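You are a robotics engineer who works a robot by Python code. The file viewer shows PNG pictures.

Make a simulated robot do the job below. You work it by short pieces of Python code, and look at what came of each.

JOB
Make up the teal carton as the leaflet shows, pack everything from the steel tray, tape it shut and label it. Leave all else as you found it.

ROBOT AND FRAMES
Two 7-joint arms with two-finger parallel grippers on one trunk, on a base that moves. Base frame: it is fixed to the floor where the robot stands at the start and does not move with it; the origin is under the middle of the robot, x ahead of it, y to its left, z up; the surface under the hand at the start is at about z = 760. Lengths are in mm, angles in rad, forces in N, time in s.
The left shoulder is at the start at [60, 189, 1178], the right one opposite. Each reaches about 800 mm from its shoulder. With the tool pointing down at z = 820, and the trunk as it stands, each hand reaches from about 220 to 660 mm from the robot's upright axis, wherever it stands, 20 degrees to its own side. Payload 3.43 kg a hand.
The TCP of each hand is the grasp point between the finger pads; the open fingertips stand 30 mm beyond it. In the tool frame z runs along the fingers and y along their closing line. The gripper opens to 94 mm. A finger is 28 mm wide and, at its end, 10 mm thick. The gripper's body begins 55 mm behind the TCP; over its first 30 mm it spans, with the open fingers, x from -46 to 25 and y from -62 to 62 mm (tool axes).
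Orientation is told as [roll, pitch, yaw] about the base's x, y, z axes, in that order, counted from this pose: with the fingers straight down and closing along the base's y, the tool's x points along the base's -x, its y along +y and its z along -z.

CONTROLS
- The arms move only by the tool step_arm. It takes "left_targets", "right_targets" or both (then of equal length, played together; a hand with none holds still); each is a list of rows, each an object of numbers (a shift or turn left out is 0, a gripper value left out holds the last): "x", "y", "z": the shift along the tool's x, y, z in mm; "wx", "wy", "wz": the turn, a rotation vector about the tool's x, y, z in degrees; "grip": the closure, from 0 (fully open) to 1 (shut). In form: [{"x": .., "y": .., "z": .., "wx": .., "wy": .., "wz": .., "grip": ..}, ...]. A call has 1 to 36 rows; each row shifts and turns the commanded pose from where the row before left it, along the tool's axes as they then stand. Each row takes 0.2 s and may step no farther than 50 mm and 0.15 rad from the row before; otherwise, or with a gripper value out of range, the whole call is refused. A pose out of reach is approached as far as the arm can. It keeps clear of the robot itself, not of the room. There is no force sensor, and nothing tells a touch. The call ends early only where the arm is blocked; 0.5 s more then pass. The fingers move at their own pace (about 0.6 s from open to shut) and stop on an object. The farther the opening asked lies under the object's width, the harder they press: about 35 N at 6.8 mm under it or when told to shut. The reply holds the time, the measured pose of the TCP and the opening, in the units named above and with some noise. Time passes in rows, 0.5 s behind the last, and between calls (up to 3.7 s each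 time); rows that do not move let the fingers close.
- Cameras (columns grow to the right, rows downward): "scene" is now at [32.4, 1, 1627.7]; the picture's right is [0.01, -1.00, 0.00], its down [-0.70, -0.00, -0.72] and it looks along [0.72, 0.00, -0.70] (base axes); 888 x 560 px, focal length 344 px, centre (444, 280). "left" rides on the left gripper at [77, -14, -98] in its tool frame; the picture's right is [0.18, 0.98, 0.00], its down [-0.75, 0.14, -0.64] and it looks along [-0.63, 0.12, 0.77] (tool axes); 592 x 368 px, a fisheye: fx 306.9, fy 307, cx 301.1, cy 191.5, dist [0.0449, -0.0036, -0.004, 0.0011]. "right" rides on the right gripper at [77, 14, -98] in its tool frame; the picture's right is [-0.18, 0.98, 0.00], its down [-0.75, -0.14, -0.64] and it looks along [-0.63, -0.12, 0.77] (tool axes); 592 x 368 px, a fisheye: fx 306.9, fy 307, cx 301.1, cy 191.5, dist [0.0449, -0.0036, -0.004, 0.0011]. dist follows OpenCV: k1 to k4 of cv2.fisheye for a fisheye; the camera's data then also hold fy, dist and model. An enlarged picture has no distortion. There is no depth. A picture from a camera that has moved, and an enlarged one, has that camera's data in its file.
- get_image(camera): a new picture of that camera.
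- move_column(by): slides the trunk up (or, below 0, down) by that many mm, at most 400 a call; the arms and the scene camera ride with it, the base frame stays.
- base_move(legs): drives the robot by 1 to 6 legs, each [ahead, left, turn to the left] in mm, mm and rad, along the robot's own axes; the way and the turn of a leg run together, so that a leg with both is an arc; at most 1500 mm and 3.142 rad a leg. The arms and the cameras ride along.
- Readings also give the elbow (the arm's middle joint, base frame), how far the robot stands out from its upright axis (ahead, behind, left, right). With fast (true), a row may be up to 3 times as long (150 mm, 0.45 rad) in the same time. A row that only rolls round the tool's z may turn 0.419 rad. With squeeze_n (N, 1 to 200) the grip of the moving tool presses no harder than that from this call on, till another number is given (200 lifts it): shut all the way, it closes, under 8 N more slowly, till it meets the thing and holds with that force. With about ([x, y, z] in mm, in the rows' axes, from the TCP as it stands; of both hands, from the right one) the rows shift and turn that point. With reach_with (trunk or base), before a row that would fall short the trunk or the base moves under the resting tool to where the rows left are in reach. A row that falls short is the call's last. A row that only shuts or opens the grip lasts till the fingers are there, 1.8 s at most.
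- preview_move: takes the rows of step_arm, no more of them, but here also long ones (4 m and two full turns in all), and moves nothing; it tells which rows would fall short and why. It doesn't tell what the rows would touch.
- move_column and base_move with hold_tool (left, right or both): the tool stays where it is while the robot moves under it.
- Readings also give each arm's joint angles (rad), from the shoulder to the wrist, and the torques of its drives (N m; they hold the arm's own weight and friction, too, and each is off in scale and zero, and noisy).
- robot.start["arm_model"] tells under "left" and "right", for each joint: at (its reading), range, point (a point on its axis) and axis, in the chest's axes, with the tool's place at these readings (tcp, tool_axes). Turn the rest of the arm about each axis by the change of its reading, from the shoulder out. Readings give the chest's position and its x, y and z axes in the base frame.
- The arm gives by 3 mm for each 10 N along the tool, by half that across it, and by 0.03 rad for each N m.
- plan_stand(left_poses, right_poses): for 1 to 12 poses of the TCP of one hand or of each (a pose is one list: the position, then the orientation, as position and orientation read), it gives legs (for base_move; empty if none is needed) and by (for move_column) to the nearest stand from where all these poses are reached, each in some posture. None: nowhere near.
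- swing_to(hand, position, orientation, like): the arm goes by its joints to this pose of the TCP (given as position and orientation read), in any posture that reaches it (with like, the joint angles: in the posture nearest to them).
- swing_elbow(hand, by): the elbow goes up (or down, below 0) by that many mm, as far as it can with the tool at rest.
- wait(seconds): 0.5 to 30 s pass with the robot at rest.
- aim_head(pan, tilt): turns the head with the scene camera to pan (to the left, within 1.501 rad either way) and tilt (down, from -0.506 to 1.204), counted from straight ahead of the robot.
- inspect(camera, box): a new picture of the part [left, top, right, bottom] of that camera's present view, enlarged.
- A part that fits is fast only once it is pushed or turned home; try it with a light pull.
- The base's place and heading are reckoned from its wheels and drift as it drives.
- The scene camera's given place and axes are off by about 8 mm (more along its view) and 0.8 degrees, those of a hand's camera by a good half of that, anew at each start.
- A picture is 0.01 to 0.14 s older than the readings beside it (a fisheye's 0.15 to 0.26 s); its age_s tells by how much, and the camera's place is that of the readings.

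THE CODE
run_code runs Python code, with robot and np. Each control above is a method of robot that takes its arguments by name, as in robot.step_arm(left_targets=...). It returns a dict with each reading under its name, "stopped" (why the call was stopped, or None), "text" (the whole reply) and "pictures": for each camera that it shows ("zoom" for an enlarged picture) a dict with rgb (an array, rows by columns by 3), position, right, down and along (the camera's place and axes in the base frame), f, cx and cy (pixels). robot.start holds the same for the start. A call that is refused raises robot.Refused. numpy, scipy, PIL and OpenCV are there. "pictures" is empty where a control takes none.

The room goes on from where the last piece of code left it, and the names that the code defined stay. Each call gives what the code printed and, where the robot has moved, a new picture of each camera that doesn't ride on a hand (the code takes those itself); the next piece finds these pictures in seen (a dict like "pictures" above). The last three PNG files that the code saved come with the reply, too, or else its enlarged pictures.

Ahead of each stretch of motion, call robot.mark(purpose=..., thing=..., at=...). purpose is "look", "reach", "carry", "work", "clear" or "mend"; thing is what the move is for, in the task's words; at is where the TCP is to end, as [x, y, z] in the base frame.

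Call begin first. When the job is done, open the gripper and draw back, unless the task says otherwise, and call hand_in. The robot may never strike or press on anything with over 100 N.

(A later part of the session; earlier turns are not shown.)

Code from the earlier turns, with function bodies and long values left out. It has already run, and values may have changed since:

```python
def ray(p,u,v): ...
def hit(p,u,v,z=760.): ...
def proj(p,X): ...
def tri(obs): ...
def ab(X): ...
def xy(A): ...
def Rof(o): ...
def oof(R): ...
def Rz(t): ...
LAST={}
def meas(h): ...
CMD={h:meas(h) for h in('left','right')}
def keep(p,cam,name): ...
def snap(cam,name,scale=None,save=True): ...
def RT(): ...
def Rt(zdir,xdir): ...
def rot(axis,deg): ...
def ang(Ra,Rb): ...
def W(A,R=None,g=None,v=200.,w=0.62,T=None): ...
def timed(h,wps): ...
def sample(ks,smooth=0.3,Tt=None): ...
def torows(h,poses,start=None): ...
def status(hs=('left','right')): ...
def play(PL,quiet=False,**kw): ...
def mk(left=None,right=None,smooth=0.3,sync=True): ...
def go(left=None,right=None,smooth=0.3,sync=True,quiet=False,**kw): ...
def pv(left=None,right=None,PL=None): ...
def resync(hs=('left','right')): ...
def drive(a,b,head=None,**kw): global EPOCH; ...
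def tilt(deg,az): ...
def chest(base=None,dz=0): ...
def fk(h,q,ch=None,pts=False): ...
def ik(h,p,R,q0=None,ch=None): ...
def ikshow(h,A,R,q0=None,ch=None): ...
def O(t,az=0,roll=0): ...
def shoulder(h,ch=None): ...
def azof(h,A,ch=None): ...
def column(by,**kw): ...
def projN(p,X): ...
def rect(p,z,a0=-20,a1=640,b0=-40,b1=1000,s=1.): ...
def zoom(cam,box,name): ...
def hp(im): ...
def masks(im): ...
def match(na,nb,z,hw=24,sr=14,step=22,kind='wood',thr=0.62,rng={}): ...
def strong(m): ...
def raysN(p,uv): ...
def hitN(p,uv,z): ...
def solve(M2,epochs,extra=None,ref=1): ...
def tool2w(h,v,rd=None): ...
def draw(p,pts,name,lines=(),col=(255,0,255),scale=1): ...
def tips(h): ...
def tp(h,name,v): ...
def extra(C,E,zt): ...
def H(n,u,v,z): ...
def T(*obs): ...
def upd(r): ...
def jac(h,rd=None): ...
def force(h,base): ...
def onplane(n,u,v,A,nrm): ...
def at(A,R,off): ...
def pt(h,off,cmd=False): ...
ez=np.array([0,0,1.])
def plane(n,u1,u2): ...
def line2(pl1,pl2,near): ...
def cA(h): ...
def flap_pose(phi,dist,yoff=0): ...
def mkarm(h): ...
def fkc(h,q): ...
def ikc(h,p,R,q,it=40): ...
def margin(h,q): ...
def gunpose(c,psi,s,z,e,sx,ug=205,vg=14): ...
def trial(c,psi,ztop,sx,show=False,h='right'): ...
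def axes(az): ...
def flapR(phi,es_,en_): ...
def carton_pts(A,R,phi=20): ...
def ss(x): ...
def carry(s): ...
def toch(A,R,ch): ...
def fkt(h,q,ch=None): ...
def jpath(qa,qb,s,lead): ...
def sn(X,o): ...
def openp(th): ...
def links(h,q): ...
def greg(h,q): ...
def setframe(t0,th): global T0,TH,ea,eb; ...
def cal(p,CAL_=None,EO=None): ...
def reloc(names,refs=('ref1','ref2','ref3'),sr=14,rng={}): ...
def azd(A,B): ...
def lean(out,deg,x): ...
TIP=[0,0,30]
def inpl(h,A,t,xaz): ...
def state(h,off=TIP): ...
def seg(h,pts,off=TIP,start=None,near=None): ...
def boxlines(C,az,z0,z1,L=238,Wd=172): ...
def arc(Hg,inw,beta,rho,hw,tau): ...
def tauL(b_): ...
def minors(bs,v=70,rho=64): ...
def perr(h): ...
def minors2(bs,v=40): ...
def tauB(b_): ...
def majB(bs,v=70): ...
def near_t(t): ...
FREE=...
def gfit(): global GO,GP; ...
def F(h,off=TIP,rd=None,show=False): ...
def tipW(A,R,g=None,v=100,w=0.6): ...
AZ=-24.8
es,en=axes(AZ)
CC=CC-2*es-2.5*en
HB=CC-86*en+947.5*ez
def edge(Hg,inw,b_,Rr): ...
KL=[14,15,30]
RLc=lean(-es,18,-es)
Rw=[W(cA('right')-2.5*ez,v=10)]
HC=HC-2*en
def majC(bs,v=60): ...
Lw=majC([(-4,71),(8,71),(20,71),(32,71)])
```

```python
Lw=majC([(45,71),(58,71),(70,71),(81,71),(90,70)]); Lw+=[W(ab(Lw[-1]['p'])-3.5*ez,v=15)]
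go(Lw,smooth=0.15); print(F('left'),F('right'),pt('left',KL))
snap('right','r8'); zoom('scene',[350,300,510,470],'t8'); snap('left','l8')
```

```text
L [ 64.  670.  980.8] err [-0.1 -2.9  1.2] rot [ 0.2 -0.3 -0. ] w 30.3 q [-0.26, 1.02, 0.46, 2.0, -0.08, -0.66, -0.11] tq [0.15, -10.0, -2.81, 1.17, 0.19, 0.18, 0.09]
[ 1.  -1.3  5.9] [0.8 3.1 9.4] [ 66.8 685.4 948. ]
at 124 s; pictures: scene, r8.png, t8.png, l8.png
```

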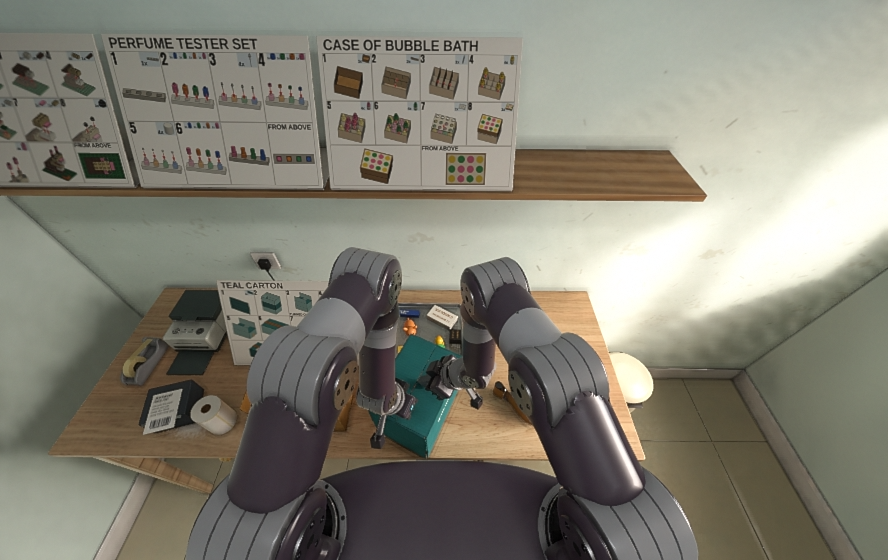

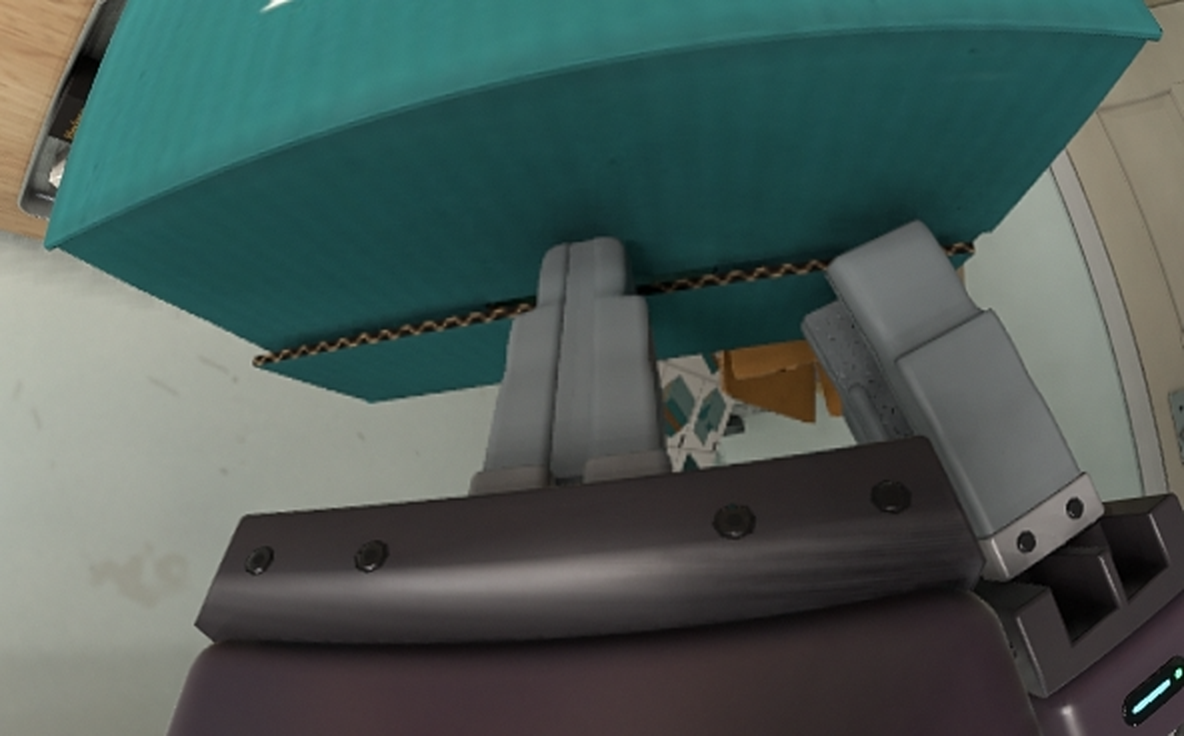

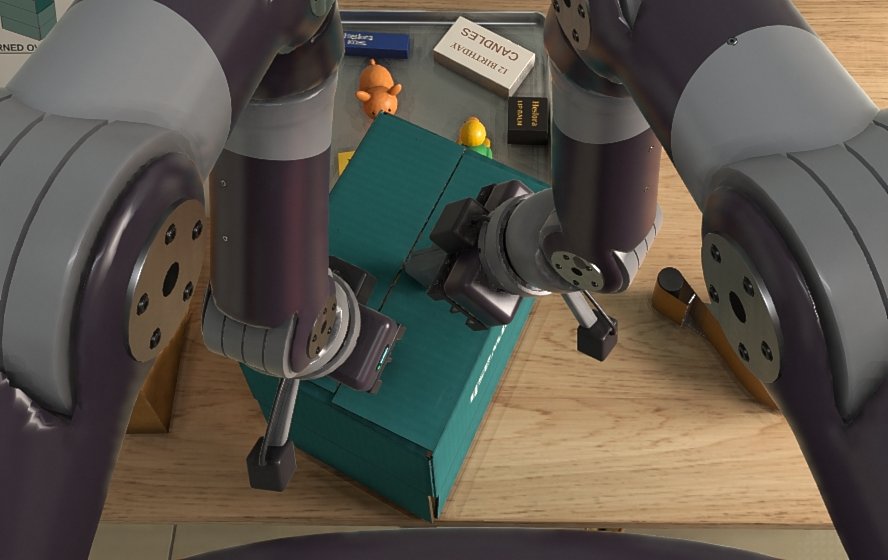

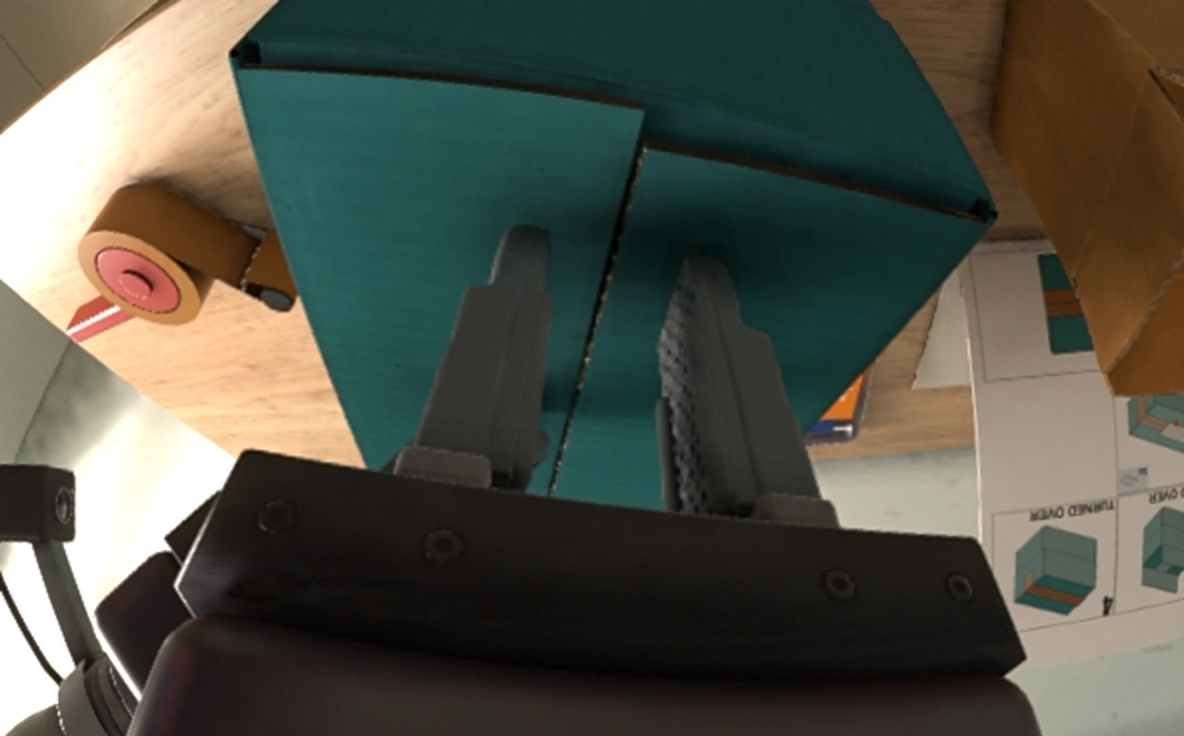

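```python
CC=CC-2*en; ZTOP=950.
def gpose(s,z,e,n=0.,ug=205,vg=14,C=None,az=None):
    "right TCP (table coords) and rotation for the roller centre at s along the seam, height z, handle elevation e"
    C=CC if C is None else C; s_,n_=axes(AZ if az is None else az); er=np.radians(e); d=-s_
    u=np.cos(er)*d+np.sin(er)*ez; v=-np.sin(er)*d+np.cos(er)*ez
    return C+s*s_+n*n_+z*ez+ug*u+vg*v,Rt(n_,-u)
STR=[(145,-55,108),(135,0,108),(123,12,92),(60,12,85),(0,12,70),(-60,12,55),(-123,12,44),(-135,0,42),(-135,-55,42),(-135,-55,65)]
def stand_test(base,ztop,show=False,holds=None):
    ch=chest(base); q=np.array([0.3,.8,.6,1.4,-1.3,-1.4,0.]); out=[]
    for i,(s,dz,e) in enumerate(STR):
        q,er,J=ikc('right',*toch(*gpose(s,ztop+dz,e),ch),q,50 if i==0 else 20); m=margin('right',q)-[0,0,0,.3,0,0,0]; out.append((q.copy(),er,m.min(),J[5].copy(),J[3].copy()))
        if show: print([round(float(x),2) for x in q],round(er,1),'wrist',J[5],'elbow',J[3])
    ml=[]
    for A,R,q0 in holds(ztop):
        ql,er,J=ikc('left',*toch(A,R,ch),np.array(q0,float)); ml.append((margin('left',ql)-[0,0,0,.3,0,0,0]).min() if er<1 else -1)
        if show: print('L',[round(float(x),2) for x in ql],round(er,1),'wrist',J[5],'elbow',J[3])
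    return min(o[2] if o[1]<1 else -1 for o in out),ml,min(o[3][0] for o in out),out
def holds(ztop):
    R1=lean(-es,18,-es); R2=lean(en,12,en)
    return [(at(CC-85*es+15*en+ztop*ez,R1,KL),R1,[0,1,.3,1.5,0,.3,0]),(at(CC-55*es+68*en+ztop*ez,R2,TIP),R2,[0,1,.3,1.5,0.3,.6,-1.8])]
for hd in(12,20,28):
  for xc in(470,510):
    for yc in(-80,-20,40):
      for zc in(1300,1390):
        f,l_=axes(hd); B=CC-xc*f-yc*l_; base=(B[0],B[1],zc,np.radians(hd)); bed=np.array([-560,190,0])-B
        m,ml,wx,_=stand_test(base,ZTOP,holds=holds)
        if m>0.1: print(hd,xc,yc,zc,B[:2],'R',round(m,2),'L',np.round(ml,2).tolist(),'wristx',int(wx),'bed',int(bed@f),int(bed@l_))
```

```text
12 470 -20 1300 [-326.7  559.9] R 0.15 L [0.26, 0.38] wristx 124 bed -305 -313
12 470 -20 1390 [-326.7  559.9] R 0.12 L [0.79, 0.44] wristx 124 bed -305 -313
12 470 40 1300 [-314.3  501.2] R 0.29 L [0.21, 0.38] wristx 124 bed -305 -253
12 470 40 1390 [-314.3  501.2] R 0.23 L [0.05, 0.45] wristx 124 bed -305 -253
12 510 -20 1300 [-365.9  551.6] R 0.2 L [0.48, 0.25] wristx 164 bed -265 -313
12 510 40 1300 [-353.4  492.9] R 0.34 L [0.39, 0.25] wristx 164 bed -265 -253
20 470 -80 1300 [-331.9  552.5] R 0.1 L [0.43, 0.27] wristx 128 bed -338 -262
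20 470 -20 1300 [-311.4  496.1] R 0.24 L [0.32, 0.3] wristx 128 bed -338 -202
20 470 -20 1390 [-311.4  496.1] R 0.18 L [0.15, 0.36] wristx 128 bed -338 -202
20 470 40 1300 [-290.8  439.7] R 0.37 L [0.3, 0.31] wristx 128 bed -338 -142
20 470 40 1390 [-290.8  439.7] R 0.31 L [0.15, 0.37] wristx 128 bed -338 -142
20 510 -80 1300 [-369.5  538.8] R 0.18 L [0.71, 0.13] wristx 168 bed -298 -262
20 510 -80 1390 [-369.5  538.8] R 0.15 L [0.44, 0.15] wristx 168 bed -298 -262
20 510 -20 1300 [-348.9  482.4] R 0.31 L [0.54, 0.16] wristx 168 bed -298 -202
20 510 -20 1390 [-348.9  482.4] R 0.25 L [0.36, 0.2] wristx 168 bed -298 -202
20 510 40 1300 [-328.4  426.1] R 0.43 L [0.48, 0.17] wristx 168 bed -298 -142
20 510 40 1390 [-328.4  426.1] R 0.36 L [0.32, 0.22] wristx 168 bed -298 -142
28 470 -80 1300 [-315.4  488.1] R 0.21 L [0.49, 0.19] wristx 138 bed -355 -148
28 470 -80 1390 [-315.4  488.1] R 0.14 L [0.32, 0.23] wristx 138 bed -355 -148
28 470 -20 1300 [-287.2  435.1] R 0.33 L [0.4, 0.23] wristx 138 bed -355 -88
28 470 -20 1390 [-287.2  435.1] R 0.26 L [0.25, 0.28] wristx 138 bed -355 -88
28 470 40 1300 [-259.1  382.1] R 0.42 L [0.38, 0.24] wristx 138 bed -355 -28
28 470 40 1390 [-259.1  382.1] R 0.34 L [0.24, 0.3] wristx 138 bed -355 -28
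28 510 -80 1300 [-350.7  469.3] R 0.28 L [0.74, 0.02] wristx 178 bed -315 -148
28 510 -80 1390 [-350.7  469.3] R 0.22 L [0.47, 0.03] wristx 178 bed -315 -148
28 510 -20 1300 [-322.5  416.3] R 0.39 L [0.63, 0.07] wristx 178 bed -315 -88
28 510 -20 1390 [-322.5  416.3] R 0.32 L [0.45, 0.1] wristx 178 bed -315 -88
28 510 40 1300 [-294.4  363.3] R 0.5 L [0.58, 0.09] wristx 178 bed -315 -28
28 510 40 1390 [-294.4  363.3] R 0.42 L [0.41, 0.12] wristx 178 bed -315 -28
at 124 s; pictures: none, as the robot has not moved
```

```python
def emul(base,ztop,show=True):
    m,ml,wx,out=stand_test(base,ztop,show=show,holds=holds); ch=chest(base)
    qL=[ikc('left',*toch(A,R,ch),np.array(q0,float))[0] for A,R,q0 in holds(ztop)]
    q0R=np.array(LAST['right_joint angles']); q0L=np.array(LAST['left_joint angles'])
    qR=[o[0] for o in out]
    seqR=[q0R+(qR[0]-q0R)*s for s in(.17,.33,.5,.67,.83,1)]+qR[1:4]+[qR[3]]*4+qR[4:]
    seqL=[q0L+(qL[0]-q0L)*s for s in(.17,.33,.5,.67,.83,1)]+[qL[0]]*3+[qL[0]+(qL[1]-qL[0])*s for s in(.25,.5,.75,1)]+[qL[1]]*6
    PL={}
    for h,sq in(('right',seqR),('left',seqL)):
        PL[h]=[(xy(fkt(h,q)[0]),fkt(h,q)[1],0.5) for q in sq]
    pv(PL=PL)
f,l_=axes(20); B=CC-490*f+20*l_; TB=(B[0],B[1],1310,np.radians(20)); print(TB)
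emul(TB,ZTOP)
```

```text
(np.float64(-330.14472394844165), np.float64(489.28812887856617), 1310, np.float64(0.3490658503988659))
[0.29, 1.28, 0.38, 1.0, -1.13, -1.35, 0.75] 0.0 wrist [ 502.8 -321.7 -224.3] elbow [ 352.6 -277.    -1.3]
[0.28, 1.07, 0.43, 1.17, -1.12, -1.35, 0.74] 0.0 wrist [ 495.8 -314.6 -169.3] elbow [ 346.1 -271.9   54.6]
[0.2, 0.81, 0.6, 1.4, -1.01, -1.39, 0.31] 0.0 wrist [ 447.9 -267.1 -143.6] elbow [ 329.7 -243.6  101. ]
[0.05, 0.63, 0.77, 1.6, -0.84, -1.48, 0.02] 0.0 wrist [ 385.4 -205.  -142.5] elbow [ 313.9 -201.7  120.6]
[-0.25, 0.49, 0.98, 1.73, -0.54, -1.62, -0.38] 0.0 wrist [ 305.2 -125.4 -150.5] elbow [ 286.9 -130.   121.5]
[-0.69, 0.47, 1.15, 1.68, -0.1, -1.73, -0.63] 0.0 wrist [ 227.7  -48.4 -172. ] elbow [233.7 -43.1 100.6]
[-1.11, 0.55, 1.18, 1.55, 0.33, -1.7, -0.76] 0.0 wrist [ 160.6   18.2 -195.4] elbow [161.3  20.7  77.2]
[-1.18, 0.61, 1.19, 1.47, 0.4, -1.69, -0.79] 0.0 wrist [ 148.3   30.4 -212.3] elbow [147.9  30.4  60.3]
[-1.18, 0.83, 1.21, 1.25, 0.4, -1.71, -0.78] 0.0 wrist [ 148.3   30.4 -267.3] elbow [150.   35.5   5.3]
[-0.89, 0.61, 1.28, 1.43, 0.1, -1.74, -0.42] 0.0 wrist [ 197.3  -18.3 -223.2] elbow [203.7  -9.9  49.2]
L [-0.31, 0.36, 1.27, 1.13, 0.94, 0.18, -1.38] 0.0 wrist [ 387.6   81.6 -132.2] elbow [260.  122.8 105.3]
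L [-0.18, 1.14, 0.15, 1.28, 0.27, 0.71, -2.38] 0.0 wrist [ 533.3  101.6 -130.1] elbow [359.5 133.2  77.6]
rows 19 right hand would fall short: row 16, 17, 18, 19 (row 16: the arm would meet the other arm; short by 53.0 mm and 0.122 rad; the last pose is in reach with the trunk moved by -400.0 mm; with reach_with the robot looks for a place from which the rows are in reach)
at 124 s; pictures: scene
```

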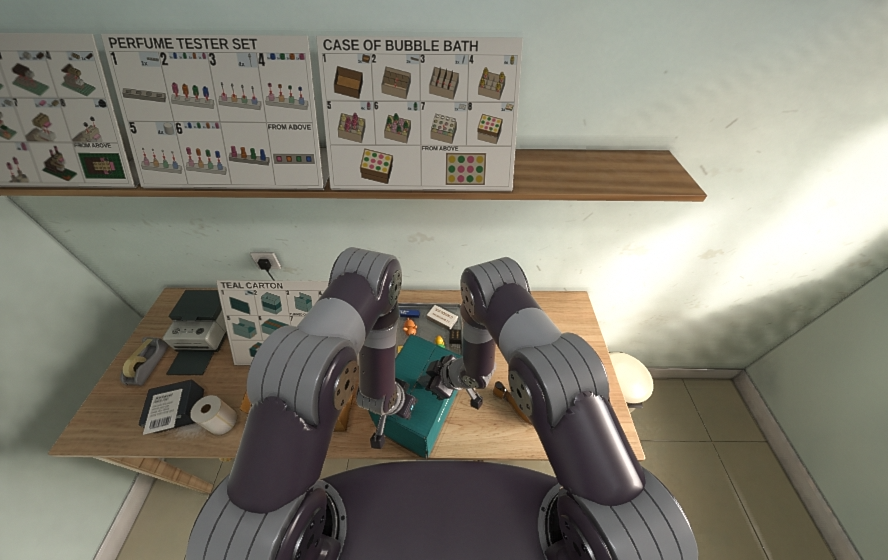

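```python
import io,contextlib
def emul_txt(base,ztop):
    s=io.StringIO()
    with contextlib.redirect_stdout(s): emul(base,ztop,show=False)
    return s.getvalue().strip()[:150].replace('\n',' ')
for hd in(15,25,35):
  for xc in(480,520):
    for yc in(-140,-80):
      for zc in(1280,1380):
        f,l_=axes(hd); B=CC-xc*f-yc*l_; base=(B[0],B[1],zc,np.radians(hd)); bed=np.array([-560,190,0])-B
        m,ml,wx,_=stand_test(base,ZTOP,holds=holds)
        if m>0.0 and min(ml)>0: print(hd,xc,yc,zc,B[:2],'R',round(m,2),'L',np.round(ml,2).tolist(),'bed',int(bed@f),int(bed@l_),emul_txt(base,ZTOP))
```

```text
15 480 -80 1280 [-347.2  591.1] R 0.06 L [0.54, 0.27] bed -309 -332 rows 19 right hand would fall short: row 16, 17, 18, 19 (row 16: the arm would meet the robot's body; short by 66.0 mm and 0.14 rad; the last pose is 
15 480 -80 1380 [-347.2  591.1] R 0.03 L [0.29, 0.34] bed -309 -332 rows 19 right hand would fall short: row 16, 17, 18, 19 (row 16: the arm would meet the robot's body; short by 32.0 mm and 0.07 rad; another posture o
15 520 -140 1280 [-401.4  638.7] R 0.03 L [0.73, 0.06] bed -269 -392 rows 19 right hand would fall short: row 16, 17, 18, 19 (row 16: the arm would meet the robot's body; short by 11.0 mm and 0.017 rad; another posture 
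15 520 -80 1280 [-385.8  580.8] R 0.13 L [0.83, 0.13] bed -269 -332 rows 19 right hand would fall short: row 16, 17, 18, 19 (row 16: the arm would meet the robot's body; short by 12.0 mm and 0.017 rad; another posture 
25 480 -140 1280 [-357.   562.1] R 0.08 L [0.8, 0.1] bed -341 -251 rows 19 right hand would fall short: row 16, 17, 18, 19 (row 16: the arm would meet the robot's body; short by 67.0 mm and 0.14 rad; the last pose is 
25 480 -140 1380 [-357.   562.1] R 0.05 L [0.47, 0.14] bed -341 -251 rows 19 right hand would fall short: row 16, 17, 18 (row 16: the arm would meet the robot's body; short by 28.0 mm and 0.052 rad; another posture of t
25 480 -80 1280 [-331.7  507.7] R 0.2 L [0.6, 0.16] bed -341 -191 rows 19 right hand would fall short: row 16, 17, 18, 19 (row 16: the arm would meet the robot's body; short by 67.0 mm and 0.14 rad; the last pose is 
25 480 -80 1380 [-331.7  507.7] R 0.14 L [0.35, 0.23] bed -341 -191 rows 19 right hand would fall short: row 16, 17, 18, 19 (row 16: the arm would meet the other arm; short by 37.0 mm and 0.07 rad; another posture of t
25 520 -80 1380 [-367.9  490.8] R 0.22 L [0.53, 0.02] bed -301 -191 rows 19 right hand would fall short: row 18 (row 18: the arm would meet the robot's body; short by 9.0 mm and 0.0 rad; another posture of the arm reac
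35 480 -80 1280 [-301.9  428.3] R 0.32 L [0.7, 0.05] bed -348 -47 rows 19 right hand would fall short: row 16, 17, 18, 19 (row 16: the arm would meet the other arm; short by 65.0 mm and 0.14 rad; the last pose is in 
35 480 -80 1380 [-301.9  428.3] R 0.24 L [0.46, 0.1] bed -348 -47 rows 19 right hand would fall short: row 16, 17, 18, 19 (row 16: the arm would meet the other arm; short by 37.0 mm and 0.07 rad; the last pose is in
at 124 s; pictures: scene
```

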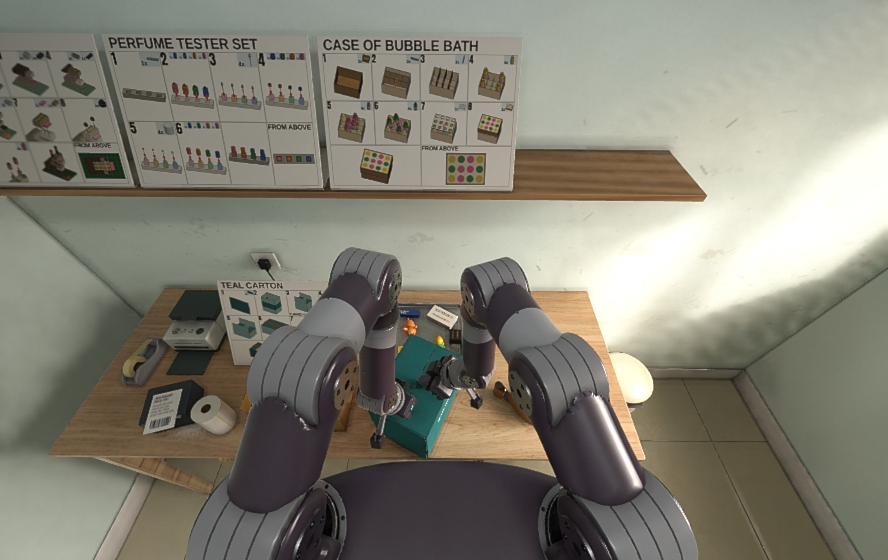

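```python
def hold2R(): return lean(axes(AZ+90+52)[0],28,en)
def holds(ztop):
    R1=lean(-es,18,-es); R2=hold2R()
    return [(at(CC-85*es+15*en+ztop*ez,R1,KL),R1,[0,1,.3,1.5,0,.3,0]),(at(CC-60*es+68*en+(ztop+5)*ez,R2,TIP),R2,[0,1,.3,1.5,0.8,.6,-2.2])]
for hd in(18,26):
  for xc in(530,555):
    for yc in(-100,-60):
      for zc in(1290,1350,1400):
        f,l_=axes(hd); B=CC-xc*f-yc*l_; base=(B[0],B[1],zc,np.radians(hd)); bed=np.array([-560,190,0])-B
        m,ml,wx,_=stand_test(base,ZTOP,holds=holds)
        if m>0.0: print(hd,xc,yc,zc,B[:2],'R',round(m,2),'L',np.round(ml,2).tolist(),'bed',int(bed@f),int(bed@l_),emul_txt(base,ZTOP)[:110])
```

```text
18 530 -100 1290 [-397.8  569.4] R 0.14 L [0.81, 0.06] bed -271 -310 rows 19 right hand would fall short: row 17, 18 (row 17: the arm would meet the robot's body; short by 20.0 mm
18 530 -60 1290 [-385.5  531.4] R 0.23 L [0.79, 0.03] bed -271 -270 rows 19 right hand would fall short: row 17, 18 (row 17: the arm would meet the robot's body; short by 20.0 mm
18 530 -60 1350 [-385.5  531.4] R 0.17 L [0.63, 0.03] bed -271 -270 rows 19 every row is in reach
18 555 -60 1290 [-409.2  523.6] R 0.2 L [0.77, 0.05] bed -246 -270 rows 19 every row is in reach
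26 530 -100 1290 [-383.1  495.6] R 0.26 L [0.74, 0.04] bed -293 -197 rows 19 right hand would fall short: row 17 (row 17: the arm would meet the other arm; short by 3.0 mm and 0.0
26 530 -100 1350 [-383.1  495.6] R 0.24 L [0.72, 0.02] bed -293 -197 rows 19 every row is in reach
26 530 -100 1400 [-383.1  495.6] R 0.1 L [0.51, 0.02] bed -293 -197 rows 19 every row is in reach
26 530 -60 1290 [-365.5  459.7] R 0.34 L [0.73, -1.0] bed -293 -157 rows 19 right hand would fall short: row 17 (row 17: the arm would meet the other arm; short by 11.0 mm and 0.
26 530 -60 1350 [-365.5  459.7] R 0.3 L [0.68, -1.0] bed -293 -157 rows 19 every row is in reach
26 530 -60 1400 [-365.5  459.7] R 0.26 L [0.46, -1.0] bed -293 -157 rows 19 right hand would fall short: row 18 (row 18: the arm would meet the robot's body; short by 18.0 mm and
26 555 -100 1290 [-405.5  484.7] R 0.3 L [0.7, 0.12] bed -268 -197 rows 19 every row is in reach
26 555 -100 1350 [-405.5  484.7] R 0.18 L [0.73, 0.1] bed -268 -197 rows 19 every row is in reach
26 555 -60 1290 [-388.   448.7] R 0.38 L [0.7, 0.04] bed -268 -157 rows 19 every row is in reach
26 555 -60 1350 [-388.   448.7] R 0.32 L [0.72, 0.02] bed -268 -157 rows 19 every row is in reach
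at 124 s; pictures: scene
```

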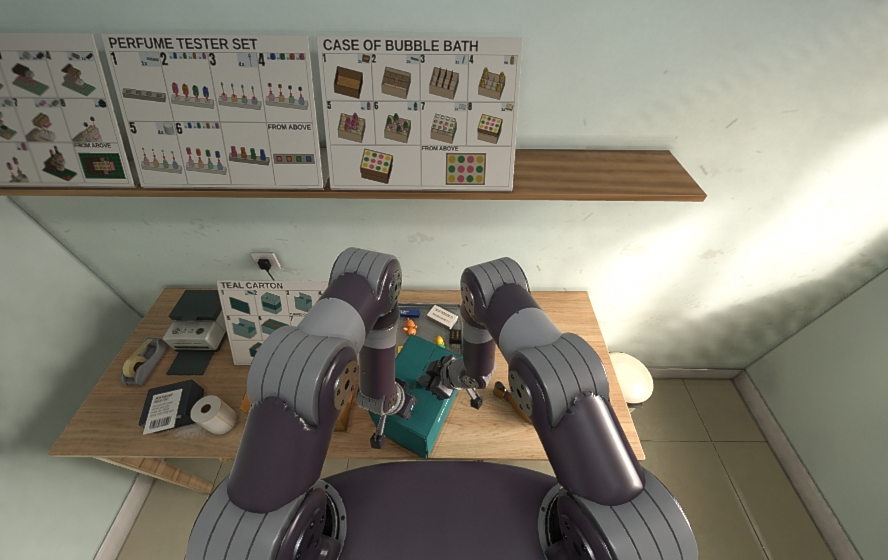

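```python
print(sn(H('l8',321.5,53,950),CC),sn(H('l8',323,72,950),CC),sn(H('l8',122,33,950),CC),sn(H('l8',492,110,950),CC))
off=(H('l8',323,72,950)-H('l8',321.5,53,950))@es; print('offset',off)
robot.mark(purpose='work',thing='teal carton',at=xy(cA('right')+6*es).tolist())
go(right=[W(cA('right')+7*es,v=12)],smooth=0.1); print(F('left'),F('right'))
snap('left','l8',save=False); snap('left','l8'); zoom('scene',[350,300,510,470],'t8')
```

```text
[-120.9   -3.6  950. ] [-112.4   -1.1  950. ] [-120.   -83.4  950. ] [-115.7   78.6  950. ]
offset 8.557451484166139
R [124.7 601.9 979.8] err [-3.1  1.   3.1] rot [0.3 0.4 0.4] w 0.1 q [-0.35, 1.22, 0.23, 1.78, -0.72, -0.7, -0.09] tq [3.57, -8.99, -5.96, -1.87, 0.87, 1.46, -0.12]
[ 2.8 -2.6  1.2] [-3.7  8.3  8.2]
at 125 s; pictures: scene, l8.png, t8.png
```

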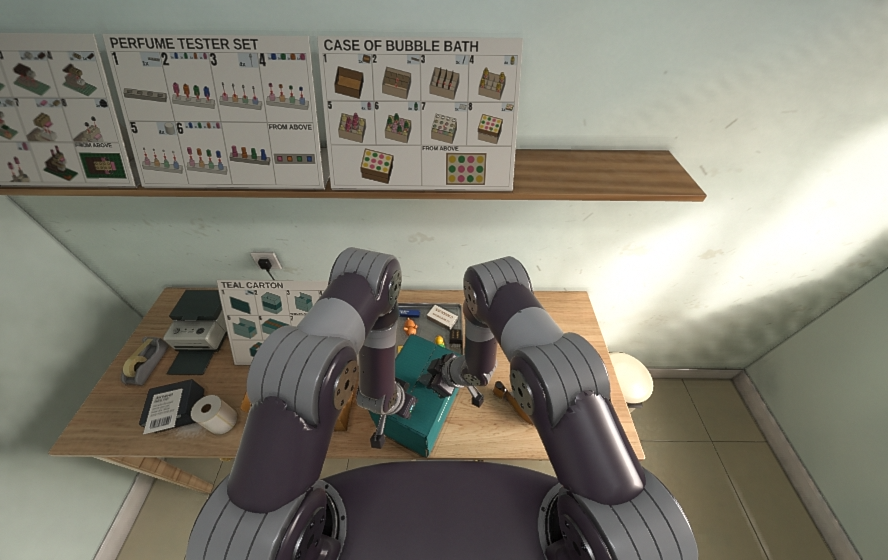

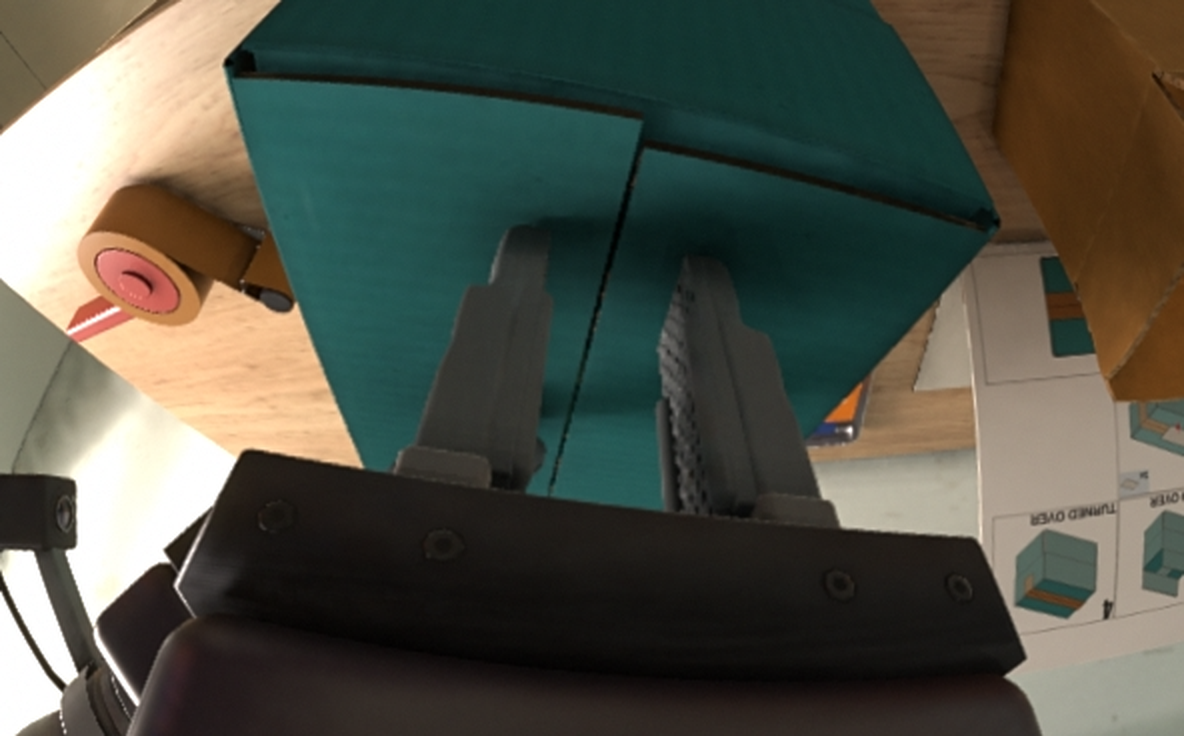

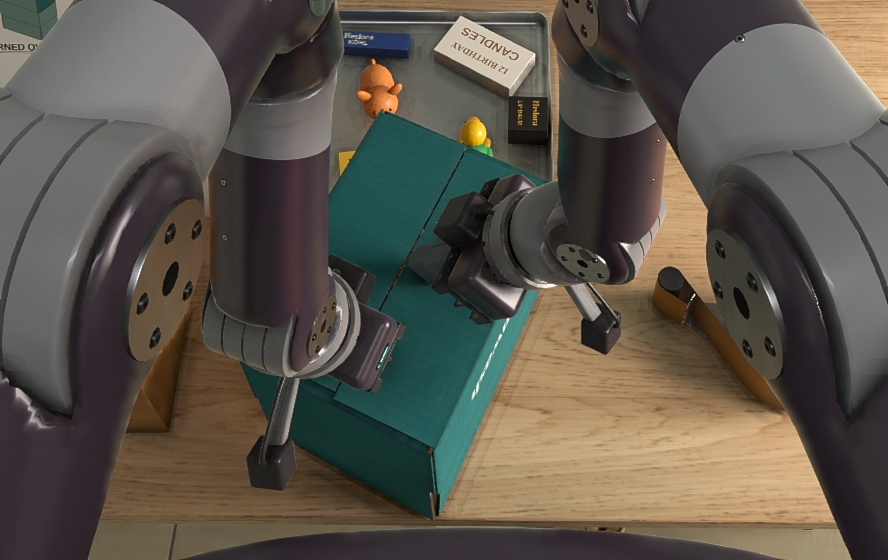

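```python
Kc=[14,0,30]; Rn=rot([0,0,1],7)@CMD['left'][1]
go(left=[W(at(pt('left',Kc,True)-1.5*es,Rn,Kc),Rn,w=0.2)],right=[W(cA('right')+3*es,v=8)],smooth=0.1); print(F('left'),F('right'))
snap('left','l8',save=False); snap('left','l8'); zoom('left',[270,20,370,110],'a')
```

```text
L [ 64.1 671.7 981.6] err [ 1.2 -2.3  2. ] rot [-0.2 -0.6 -0.5] w 30.9 q [-0.29, 1.02, 0.47, 2.0, -0.01, -0.68, -0.02] tq [-0.65, -10.22, -2.62, 2.28, 0.24, 0.46, 0.08]
R [129.2 600.5 980.6] err [-1.3  0.8  3.9] rot [0.3 0.4 0.3] w 0.1 q [-0.35, 1.22, 0.23, 1.77, -0.74, -0.69, -0.08] tq [2.83, -9.62, -6.0, -1.85, 0.9, 1.17, -0.2]
[ 3.4 -1.9  2.1] [-3.9  7.1  7.8]
at 126 s; pictures: scene, l8.png, a.png
```

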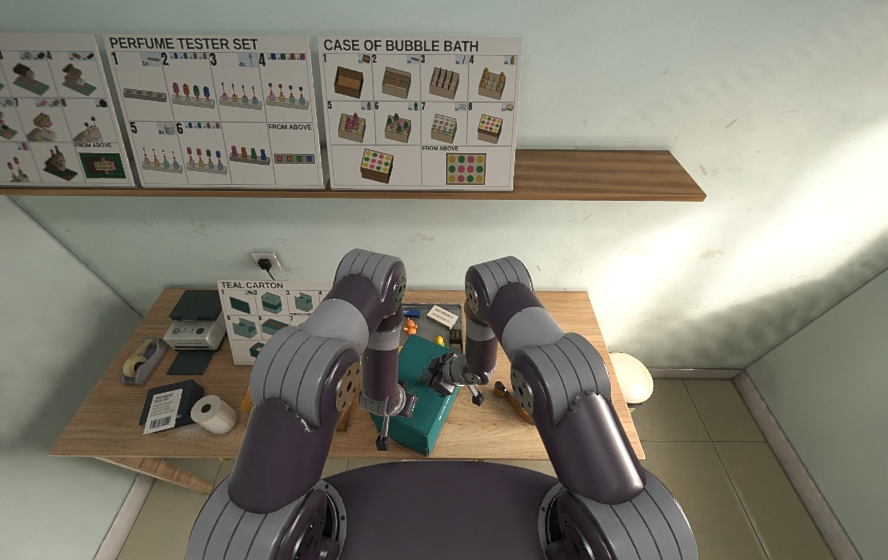

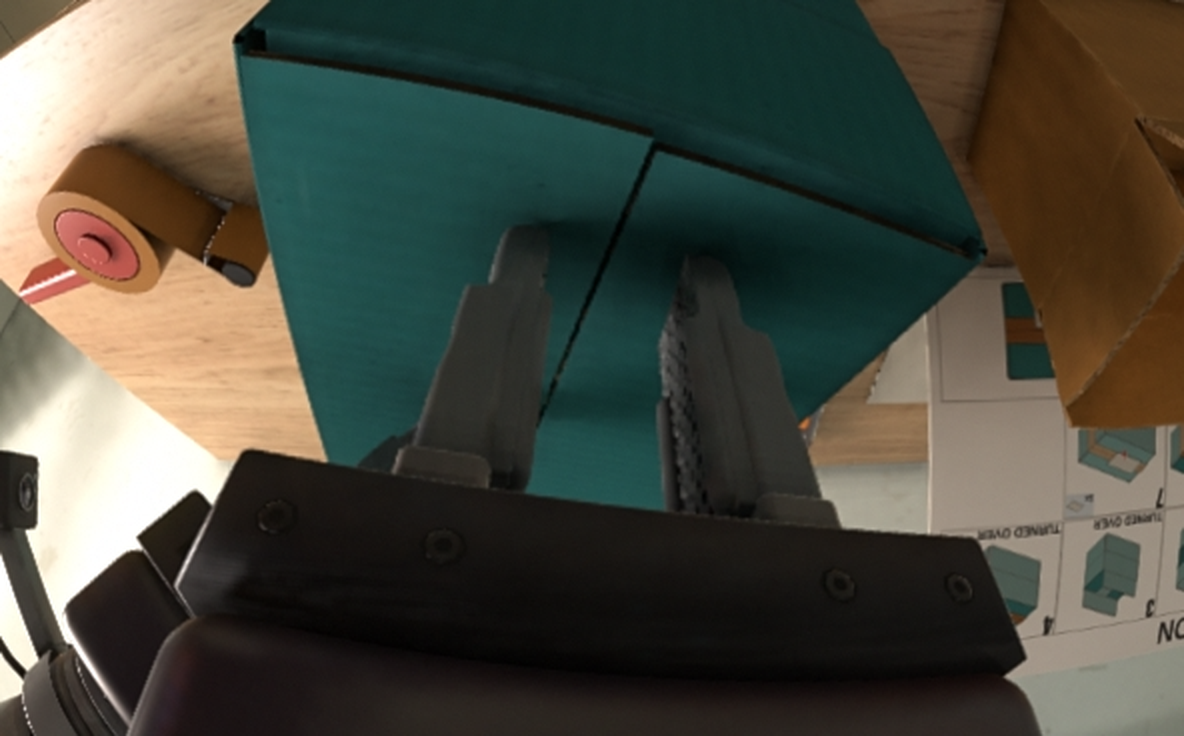

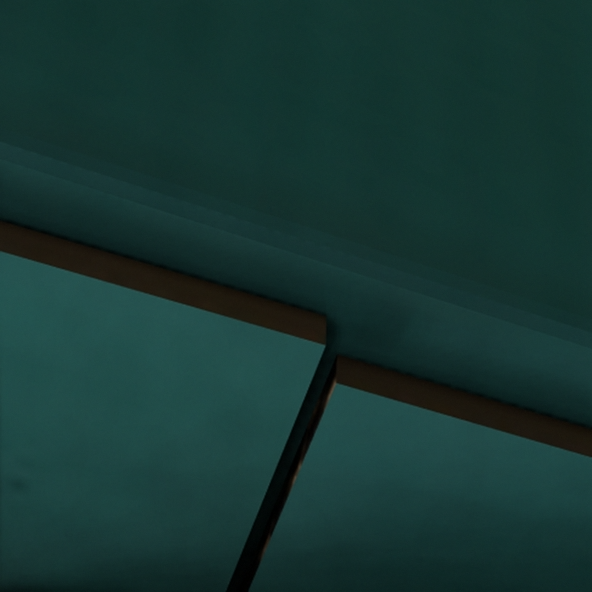

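```python
Rn=rot([0,0,1],5)@CMD['left'][1]
go(left=[W(at(pt('left',Kc,True)-0.5*es-2*ez,Rn,Kc),Rn,w=0.2)],right=[W(cA('right')+2.5*es,v=8)],smooth=0.1,quiet=True)
# handle of the gun, from the earlier pictures
print('handle end',T(('g1',846,112),('t2',655,325)))
for z in(803,808): print(z,[H('g1',*uv,z) for uv in[(541,186),(553,232),(838,94),(850,140)]])
robot.mark(purpose='reach',thing='tape gun',at=xy([175,195,880]).tolist())
AR=state('right')[0]
Rg=Rt([0,0,-1],axes(95)[0])
Rw=[tipW(AR-4*es+30*ez,CMD['right'][1],v=60)]
print(state('right'),LAST['right_joint angles'])
ikshow('right',[175,195,795],Rg,[0.4,1.2,.3,1,0,.5,1.2],chest(dz=-47)); ikshow('right',[175,195,795],Rg,[0.4,1.2,.3,1,0,.5,-2],chest(dz=-47))
go(right=Rw); status(['left']); print(F('left'))
snap('left','l8',save=False); zoom('left',[270,20,370,110],'a'); snap('right','r8')
```

```text
handle end (array([181.8, 101.6, 798.2]), [0.5, 0.5])
803 [array([178.1, 227.8, 803. ]), array([157.7, 226.1, 803. ]), array([188.2, 103.8, 803. ]), array([167.1, 103.8, 803. ])]
808 [array([175.6, 227.5, 808. ]), array([155.4, 225.8, 808. ]), array([185.7, 104.3, 808. ]), array([164.7, 104.3, 808. ])]
(array([140.1, 614.7, 952.4]), np.float64(31.41155785907258), np.float64(-114.79999999999993)) [-0.34, 1.223, 0.225, 1.766, -0.745, -0.686, -0.073]
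r [175, 195, 795] q [0.43, 1.7, 0.2, 0.8, -0.0, 0.44, 1.05] e 0.0 elbow [  41.3  256.6 1229.5] wrist [ 175.  195. 1000.]
r [175, 195, 795] q [0.43, 1.7, 0.2, 0.8, -0.0, 0.44, 1.05] e 0.0 elbow [  41.3  256.6 1229.5] wrist [ 175.  195. 1000.]
R [ 130.1  601.  1006.9] err [1.  0.7 0.2] rot [-0.1  0.2  0.1] w 0.1 q [-0.35, 1.13, 0.23, 1.84, -0.73, -0.67, -0.07] tq [-0.34, -11.22, -7.12, -1.51, -0.04, -0.92, 0.04]
L [ 64.2 672.7 981. ] err [ 1.7 -1.9  3.4] rot [ 0.1  0.1 -0.5] w 31.0 q [-0.3, 1.01, 0.47, 2.0, 0.04, -0.67, 0.04] tq [-0.41, -9.49, -2.71, 1.25, 0.12, 0.3, 0.08]
[ 1.2 -0.6  7.4]
at 128 s; pictures: scene, a.png, r8.png
```

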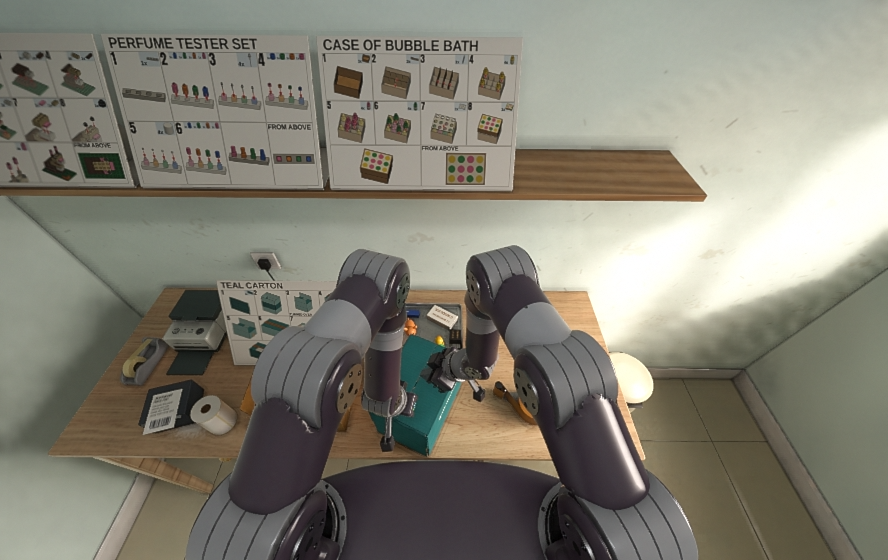

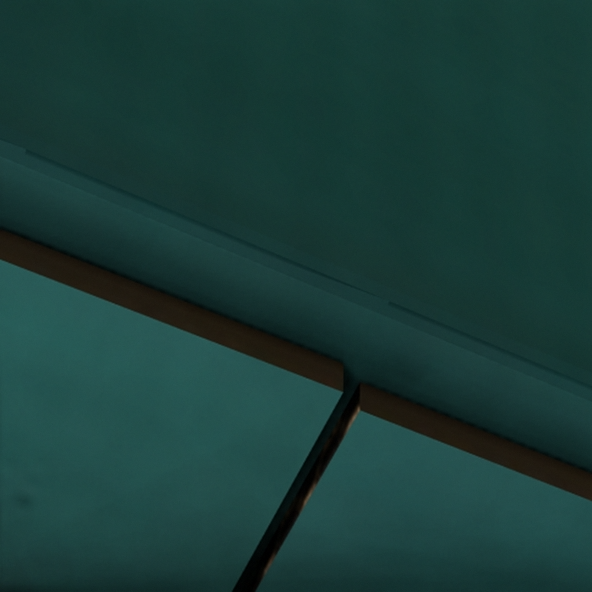

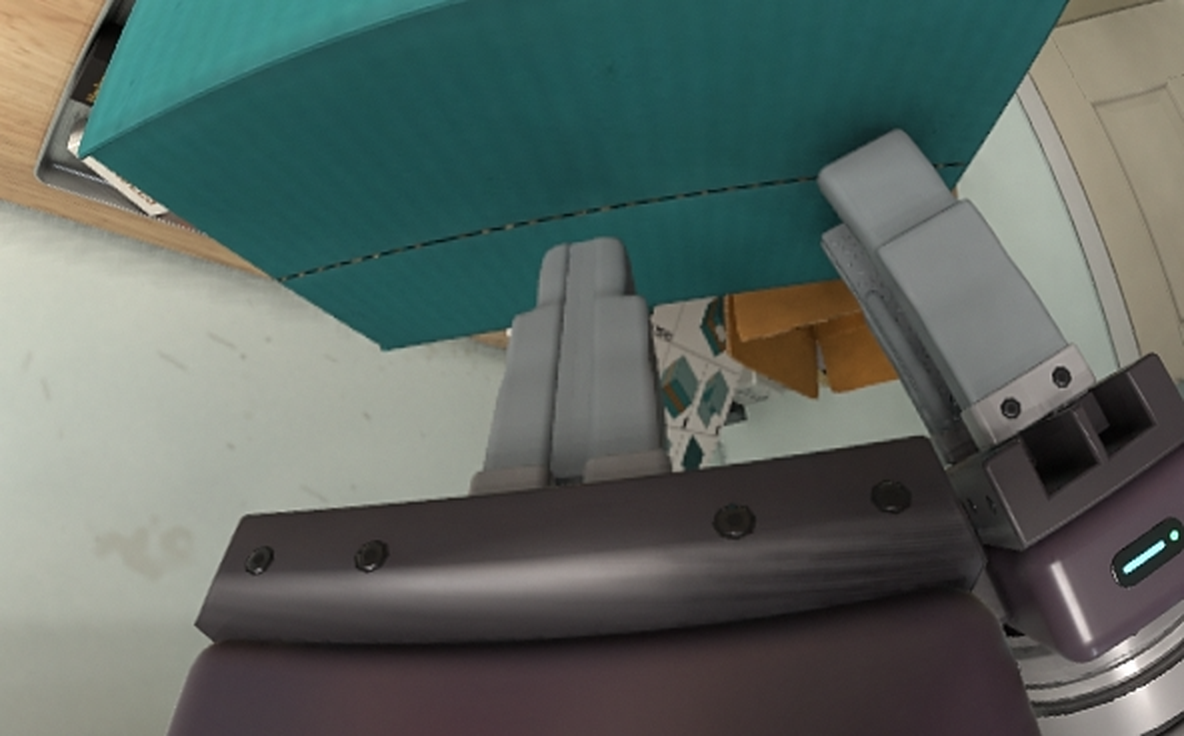

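```python
FREE['right'].append(dict(LAST))
AR=state('right')[0]
Rw=seg('right',[(AR+np.array([-5,-70,15]),22,-140,0.8,200),([160,380,980],5,-200,0.45,220),([170,190,905],0,-265.4,0.4,220)],near=-115)
pv(right=Rw); go(right=Rw); FREE['right'].append(dict(LAST))
def column(by,**kw):
    old={h:(CMD[h][0]-meas(h)[0]) for h in CMD}
    r=upd(robot.move_column(by=float(by),**kw))
    for h in CMD:
        if kw.get('hold_tool') not in(h,'both'): CMD[h]=(CMD[h][0]+np.array([0,0,by]),CMD[h][1])
    print(r['stopped'],'chest',ab(LAST['chest position']),LAST['trunk travel left (down, up)']); status(); return r
column(-47,hold_tool='left'); print(F('left'))
snap('right','r9'); snap('right','r9'); zoom('scene',[470,340,640,450],'t9')
```

```text
rows 24 every row is in reach
R [170.1 189.4 934. ] err [ 0.1 -0.6 -1. ] rot [ 0.1 -0.   0.4] w 55.1 q [0.45, 1.41, 0.07, 1.34, 0.01, 0.32, 1.03] tq [-0.62, -13.45, -8.15, -2.46, 0.01, -0.01, 0.0]
None chest [-282.6  567.8 1366.4] [-938.0, 52.0]
L [ 61.8 671.3 981.5] err [-0.7 -3.3  3.9] rot [ 0.2  0.1 -0.3] w 31.0 q [-0.3, 0.95, 0.49, 2.03, 0.04, -0.64, 0.04] tq [-0.74, -10.43, -3.52, 0.15, 0.05, -0.07, 0.07]
R [170.3 191.  906.5] err [ 0.3  1.  18.5] rot [ 0.3  0.  -0.1] w 55.1 q [0.45, 1.53, -0.09, 1.39, 0.01, 0.32, 1.04] tq [-0.5, -13.52, -8.35, -2.23, 0.02, 0.16, -0.06]
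[-0.3  0.4  7.6]
at 136 s; pictures: scene, r9.png, t9.png
```

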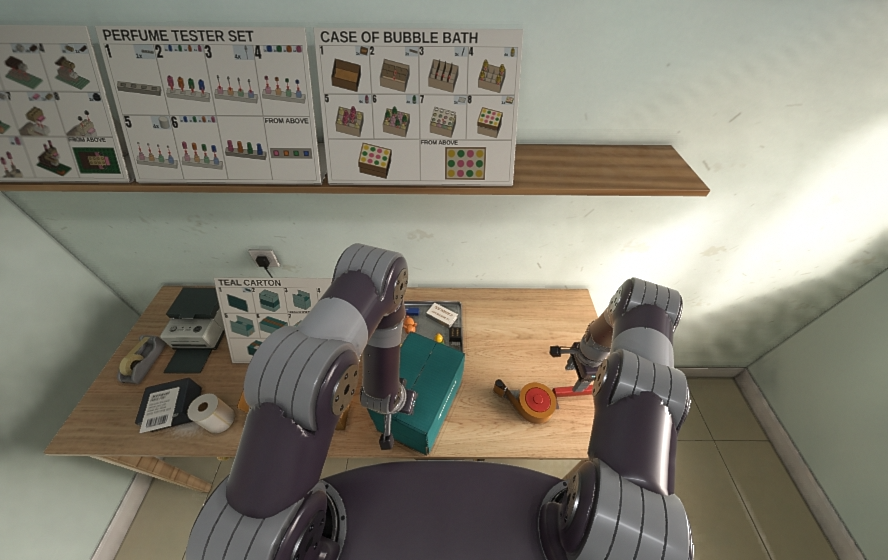

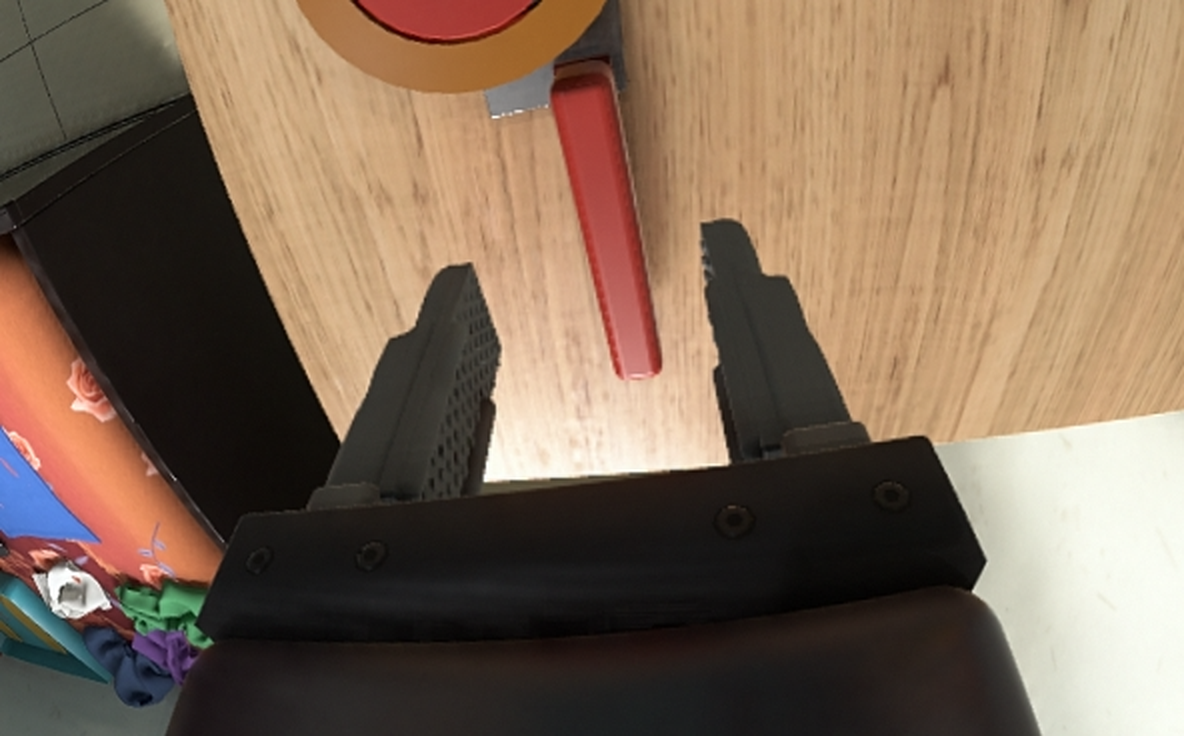

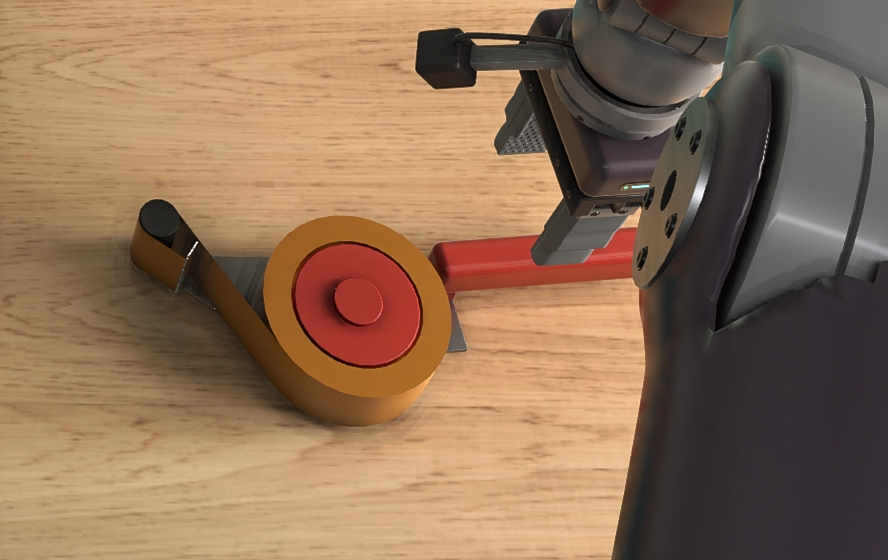

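```python
resync(['right'])
import inspect as _i
snap('right','r10',save=True)
snap('scene','s10',save=True)
print(status() if callable(status) else status)
```

```text
L [ 61.8 671.3 981.5] err [-0.7 -3.3  3.9] rot [ 0.2  0.1 -0.3] w 31.0 q [-0.3, 0.95, 0.49, 2.03, 0.04, -0.64, 0.04] tq [-0.74, -10.43, -3.52, 0.15, 0.05, -0.07, 0.07]
R [170.3 191.  906.5] err [0. 0. 0.] rot [0. 0. 0.] w 55.1 q [0.45, 1.53, -0.09, 1.39, 0.01, 0.32, 1.04] tq [-0.5, -13.52, -8.35, -2.23, 0.02, 0.16, -0.06]
None
at 136 s; pictures: r10.png, s10.png
```

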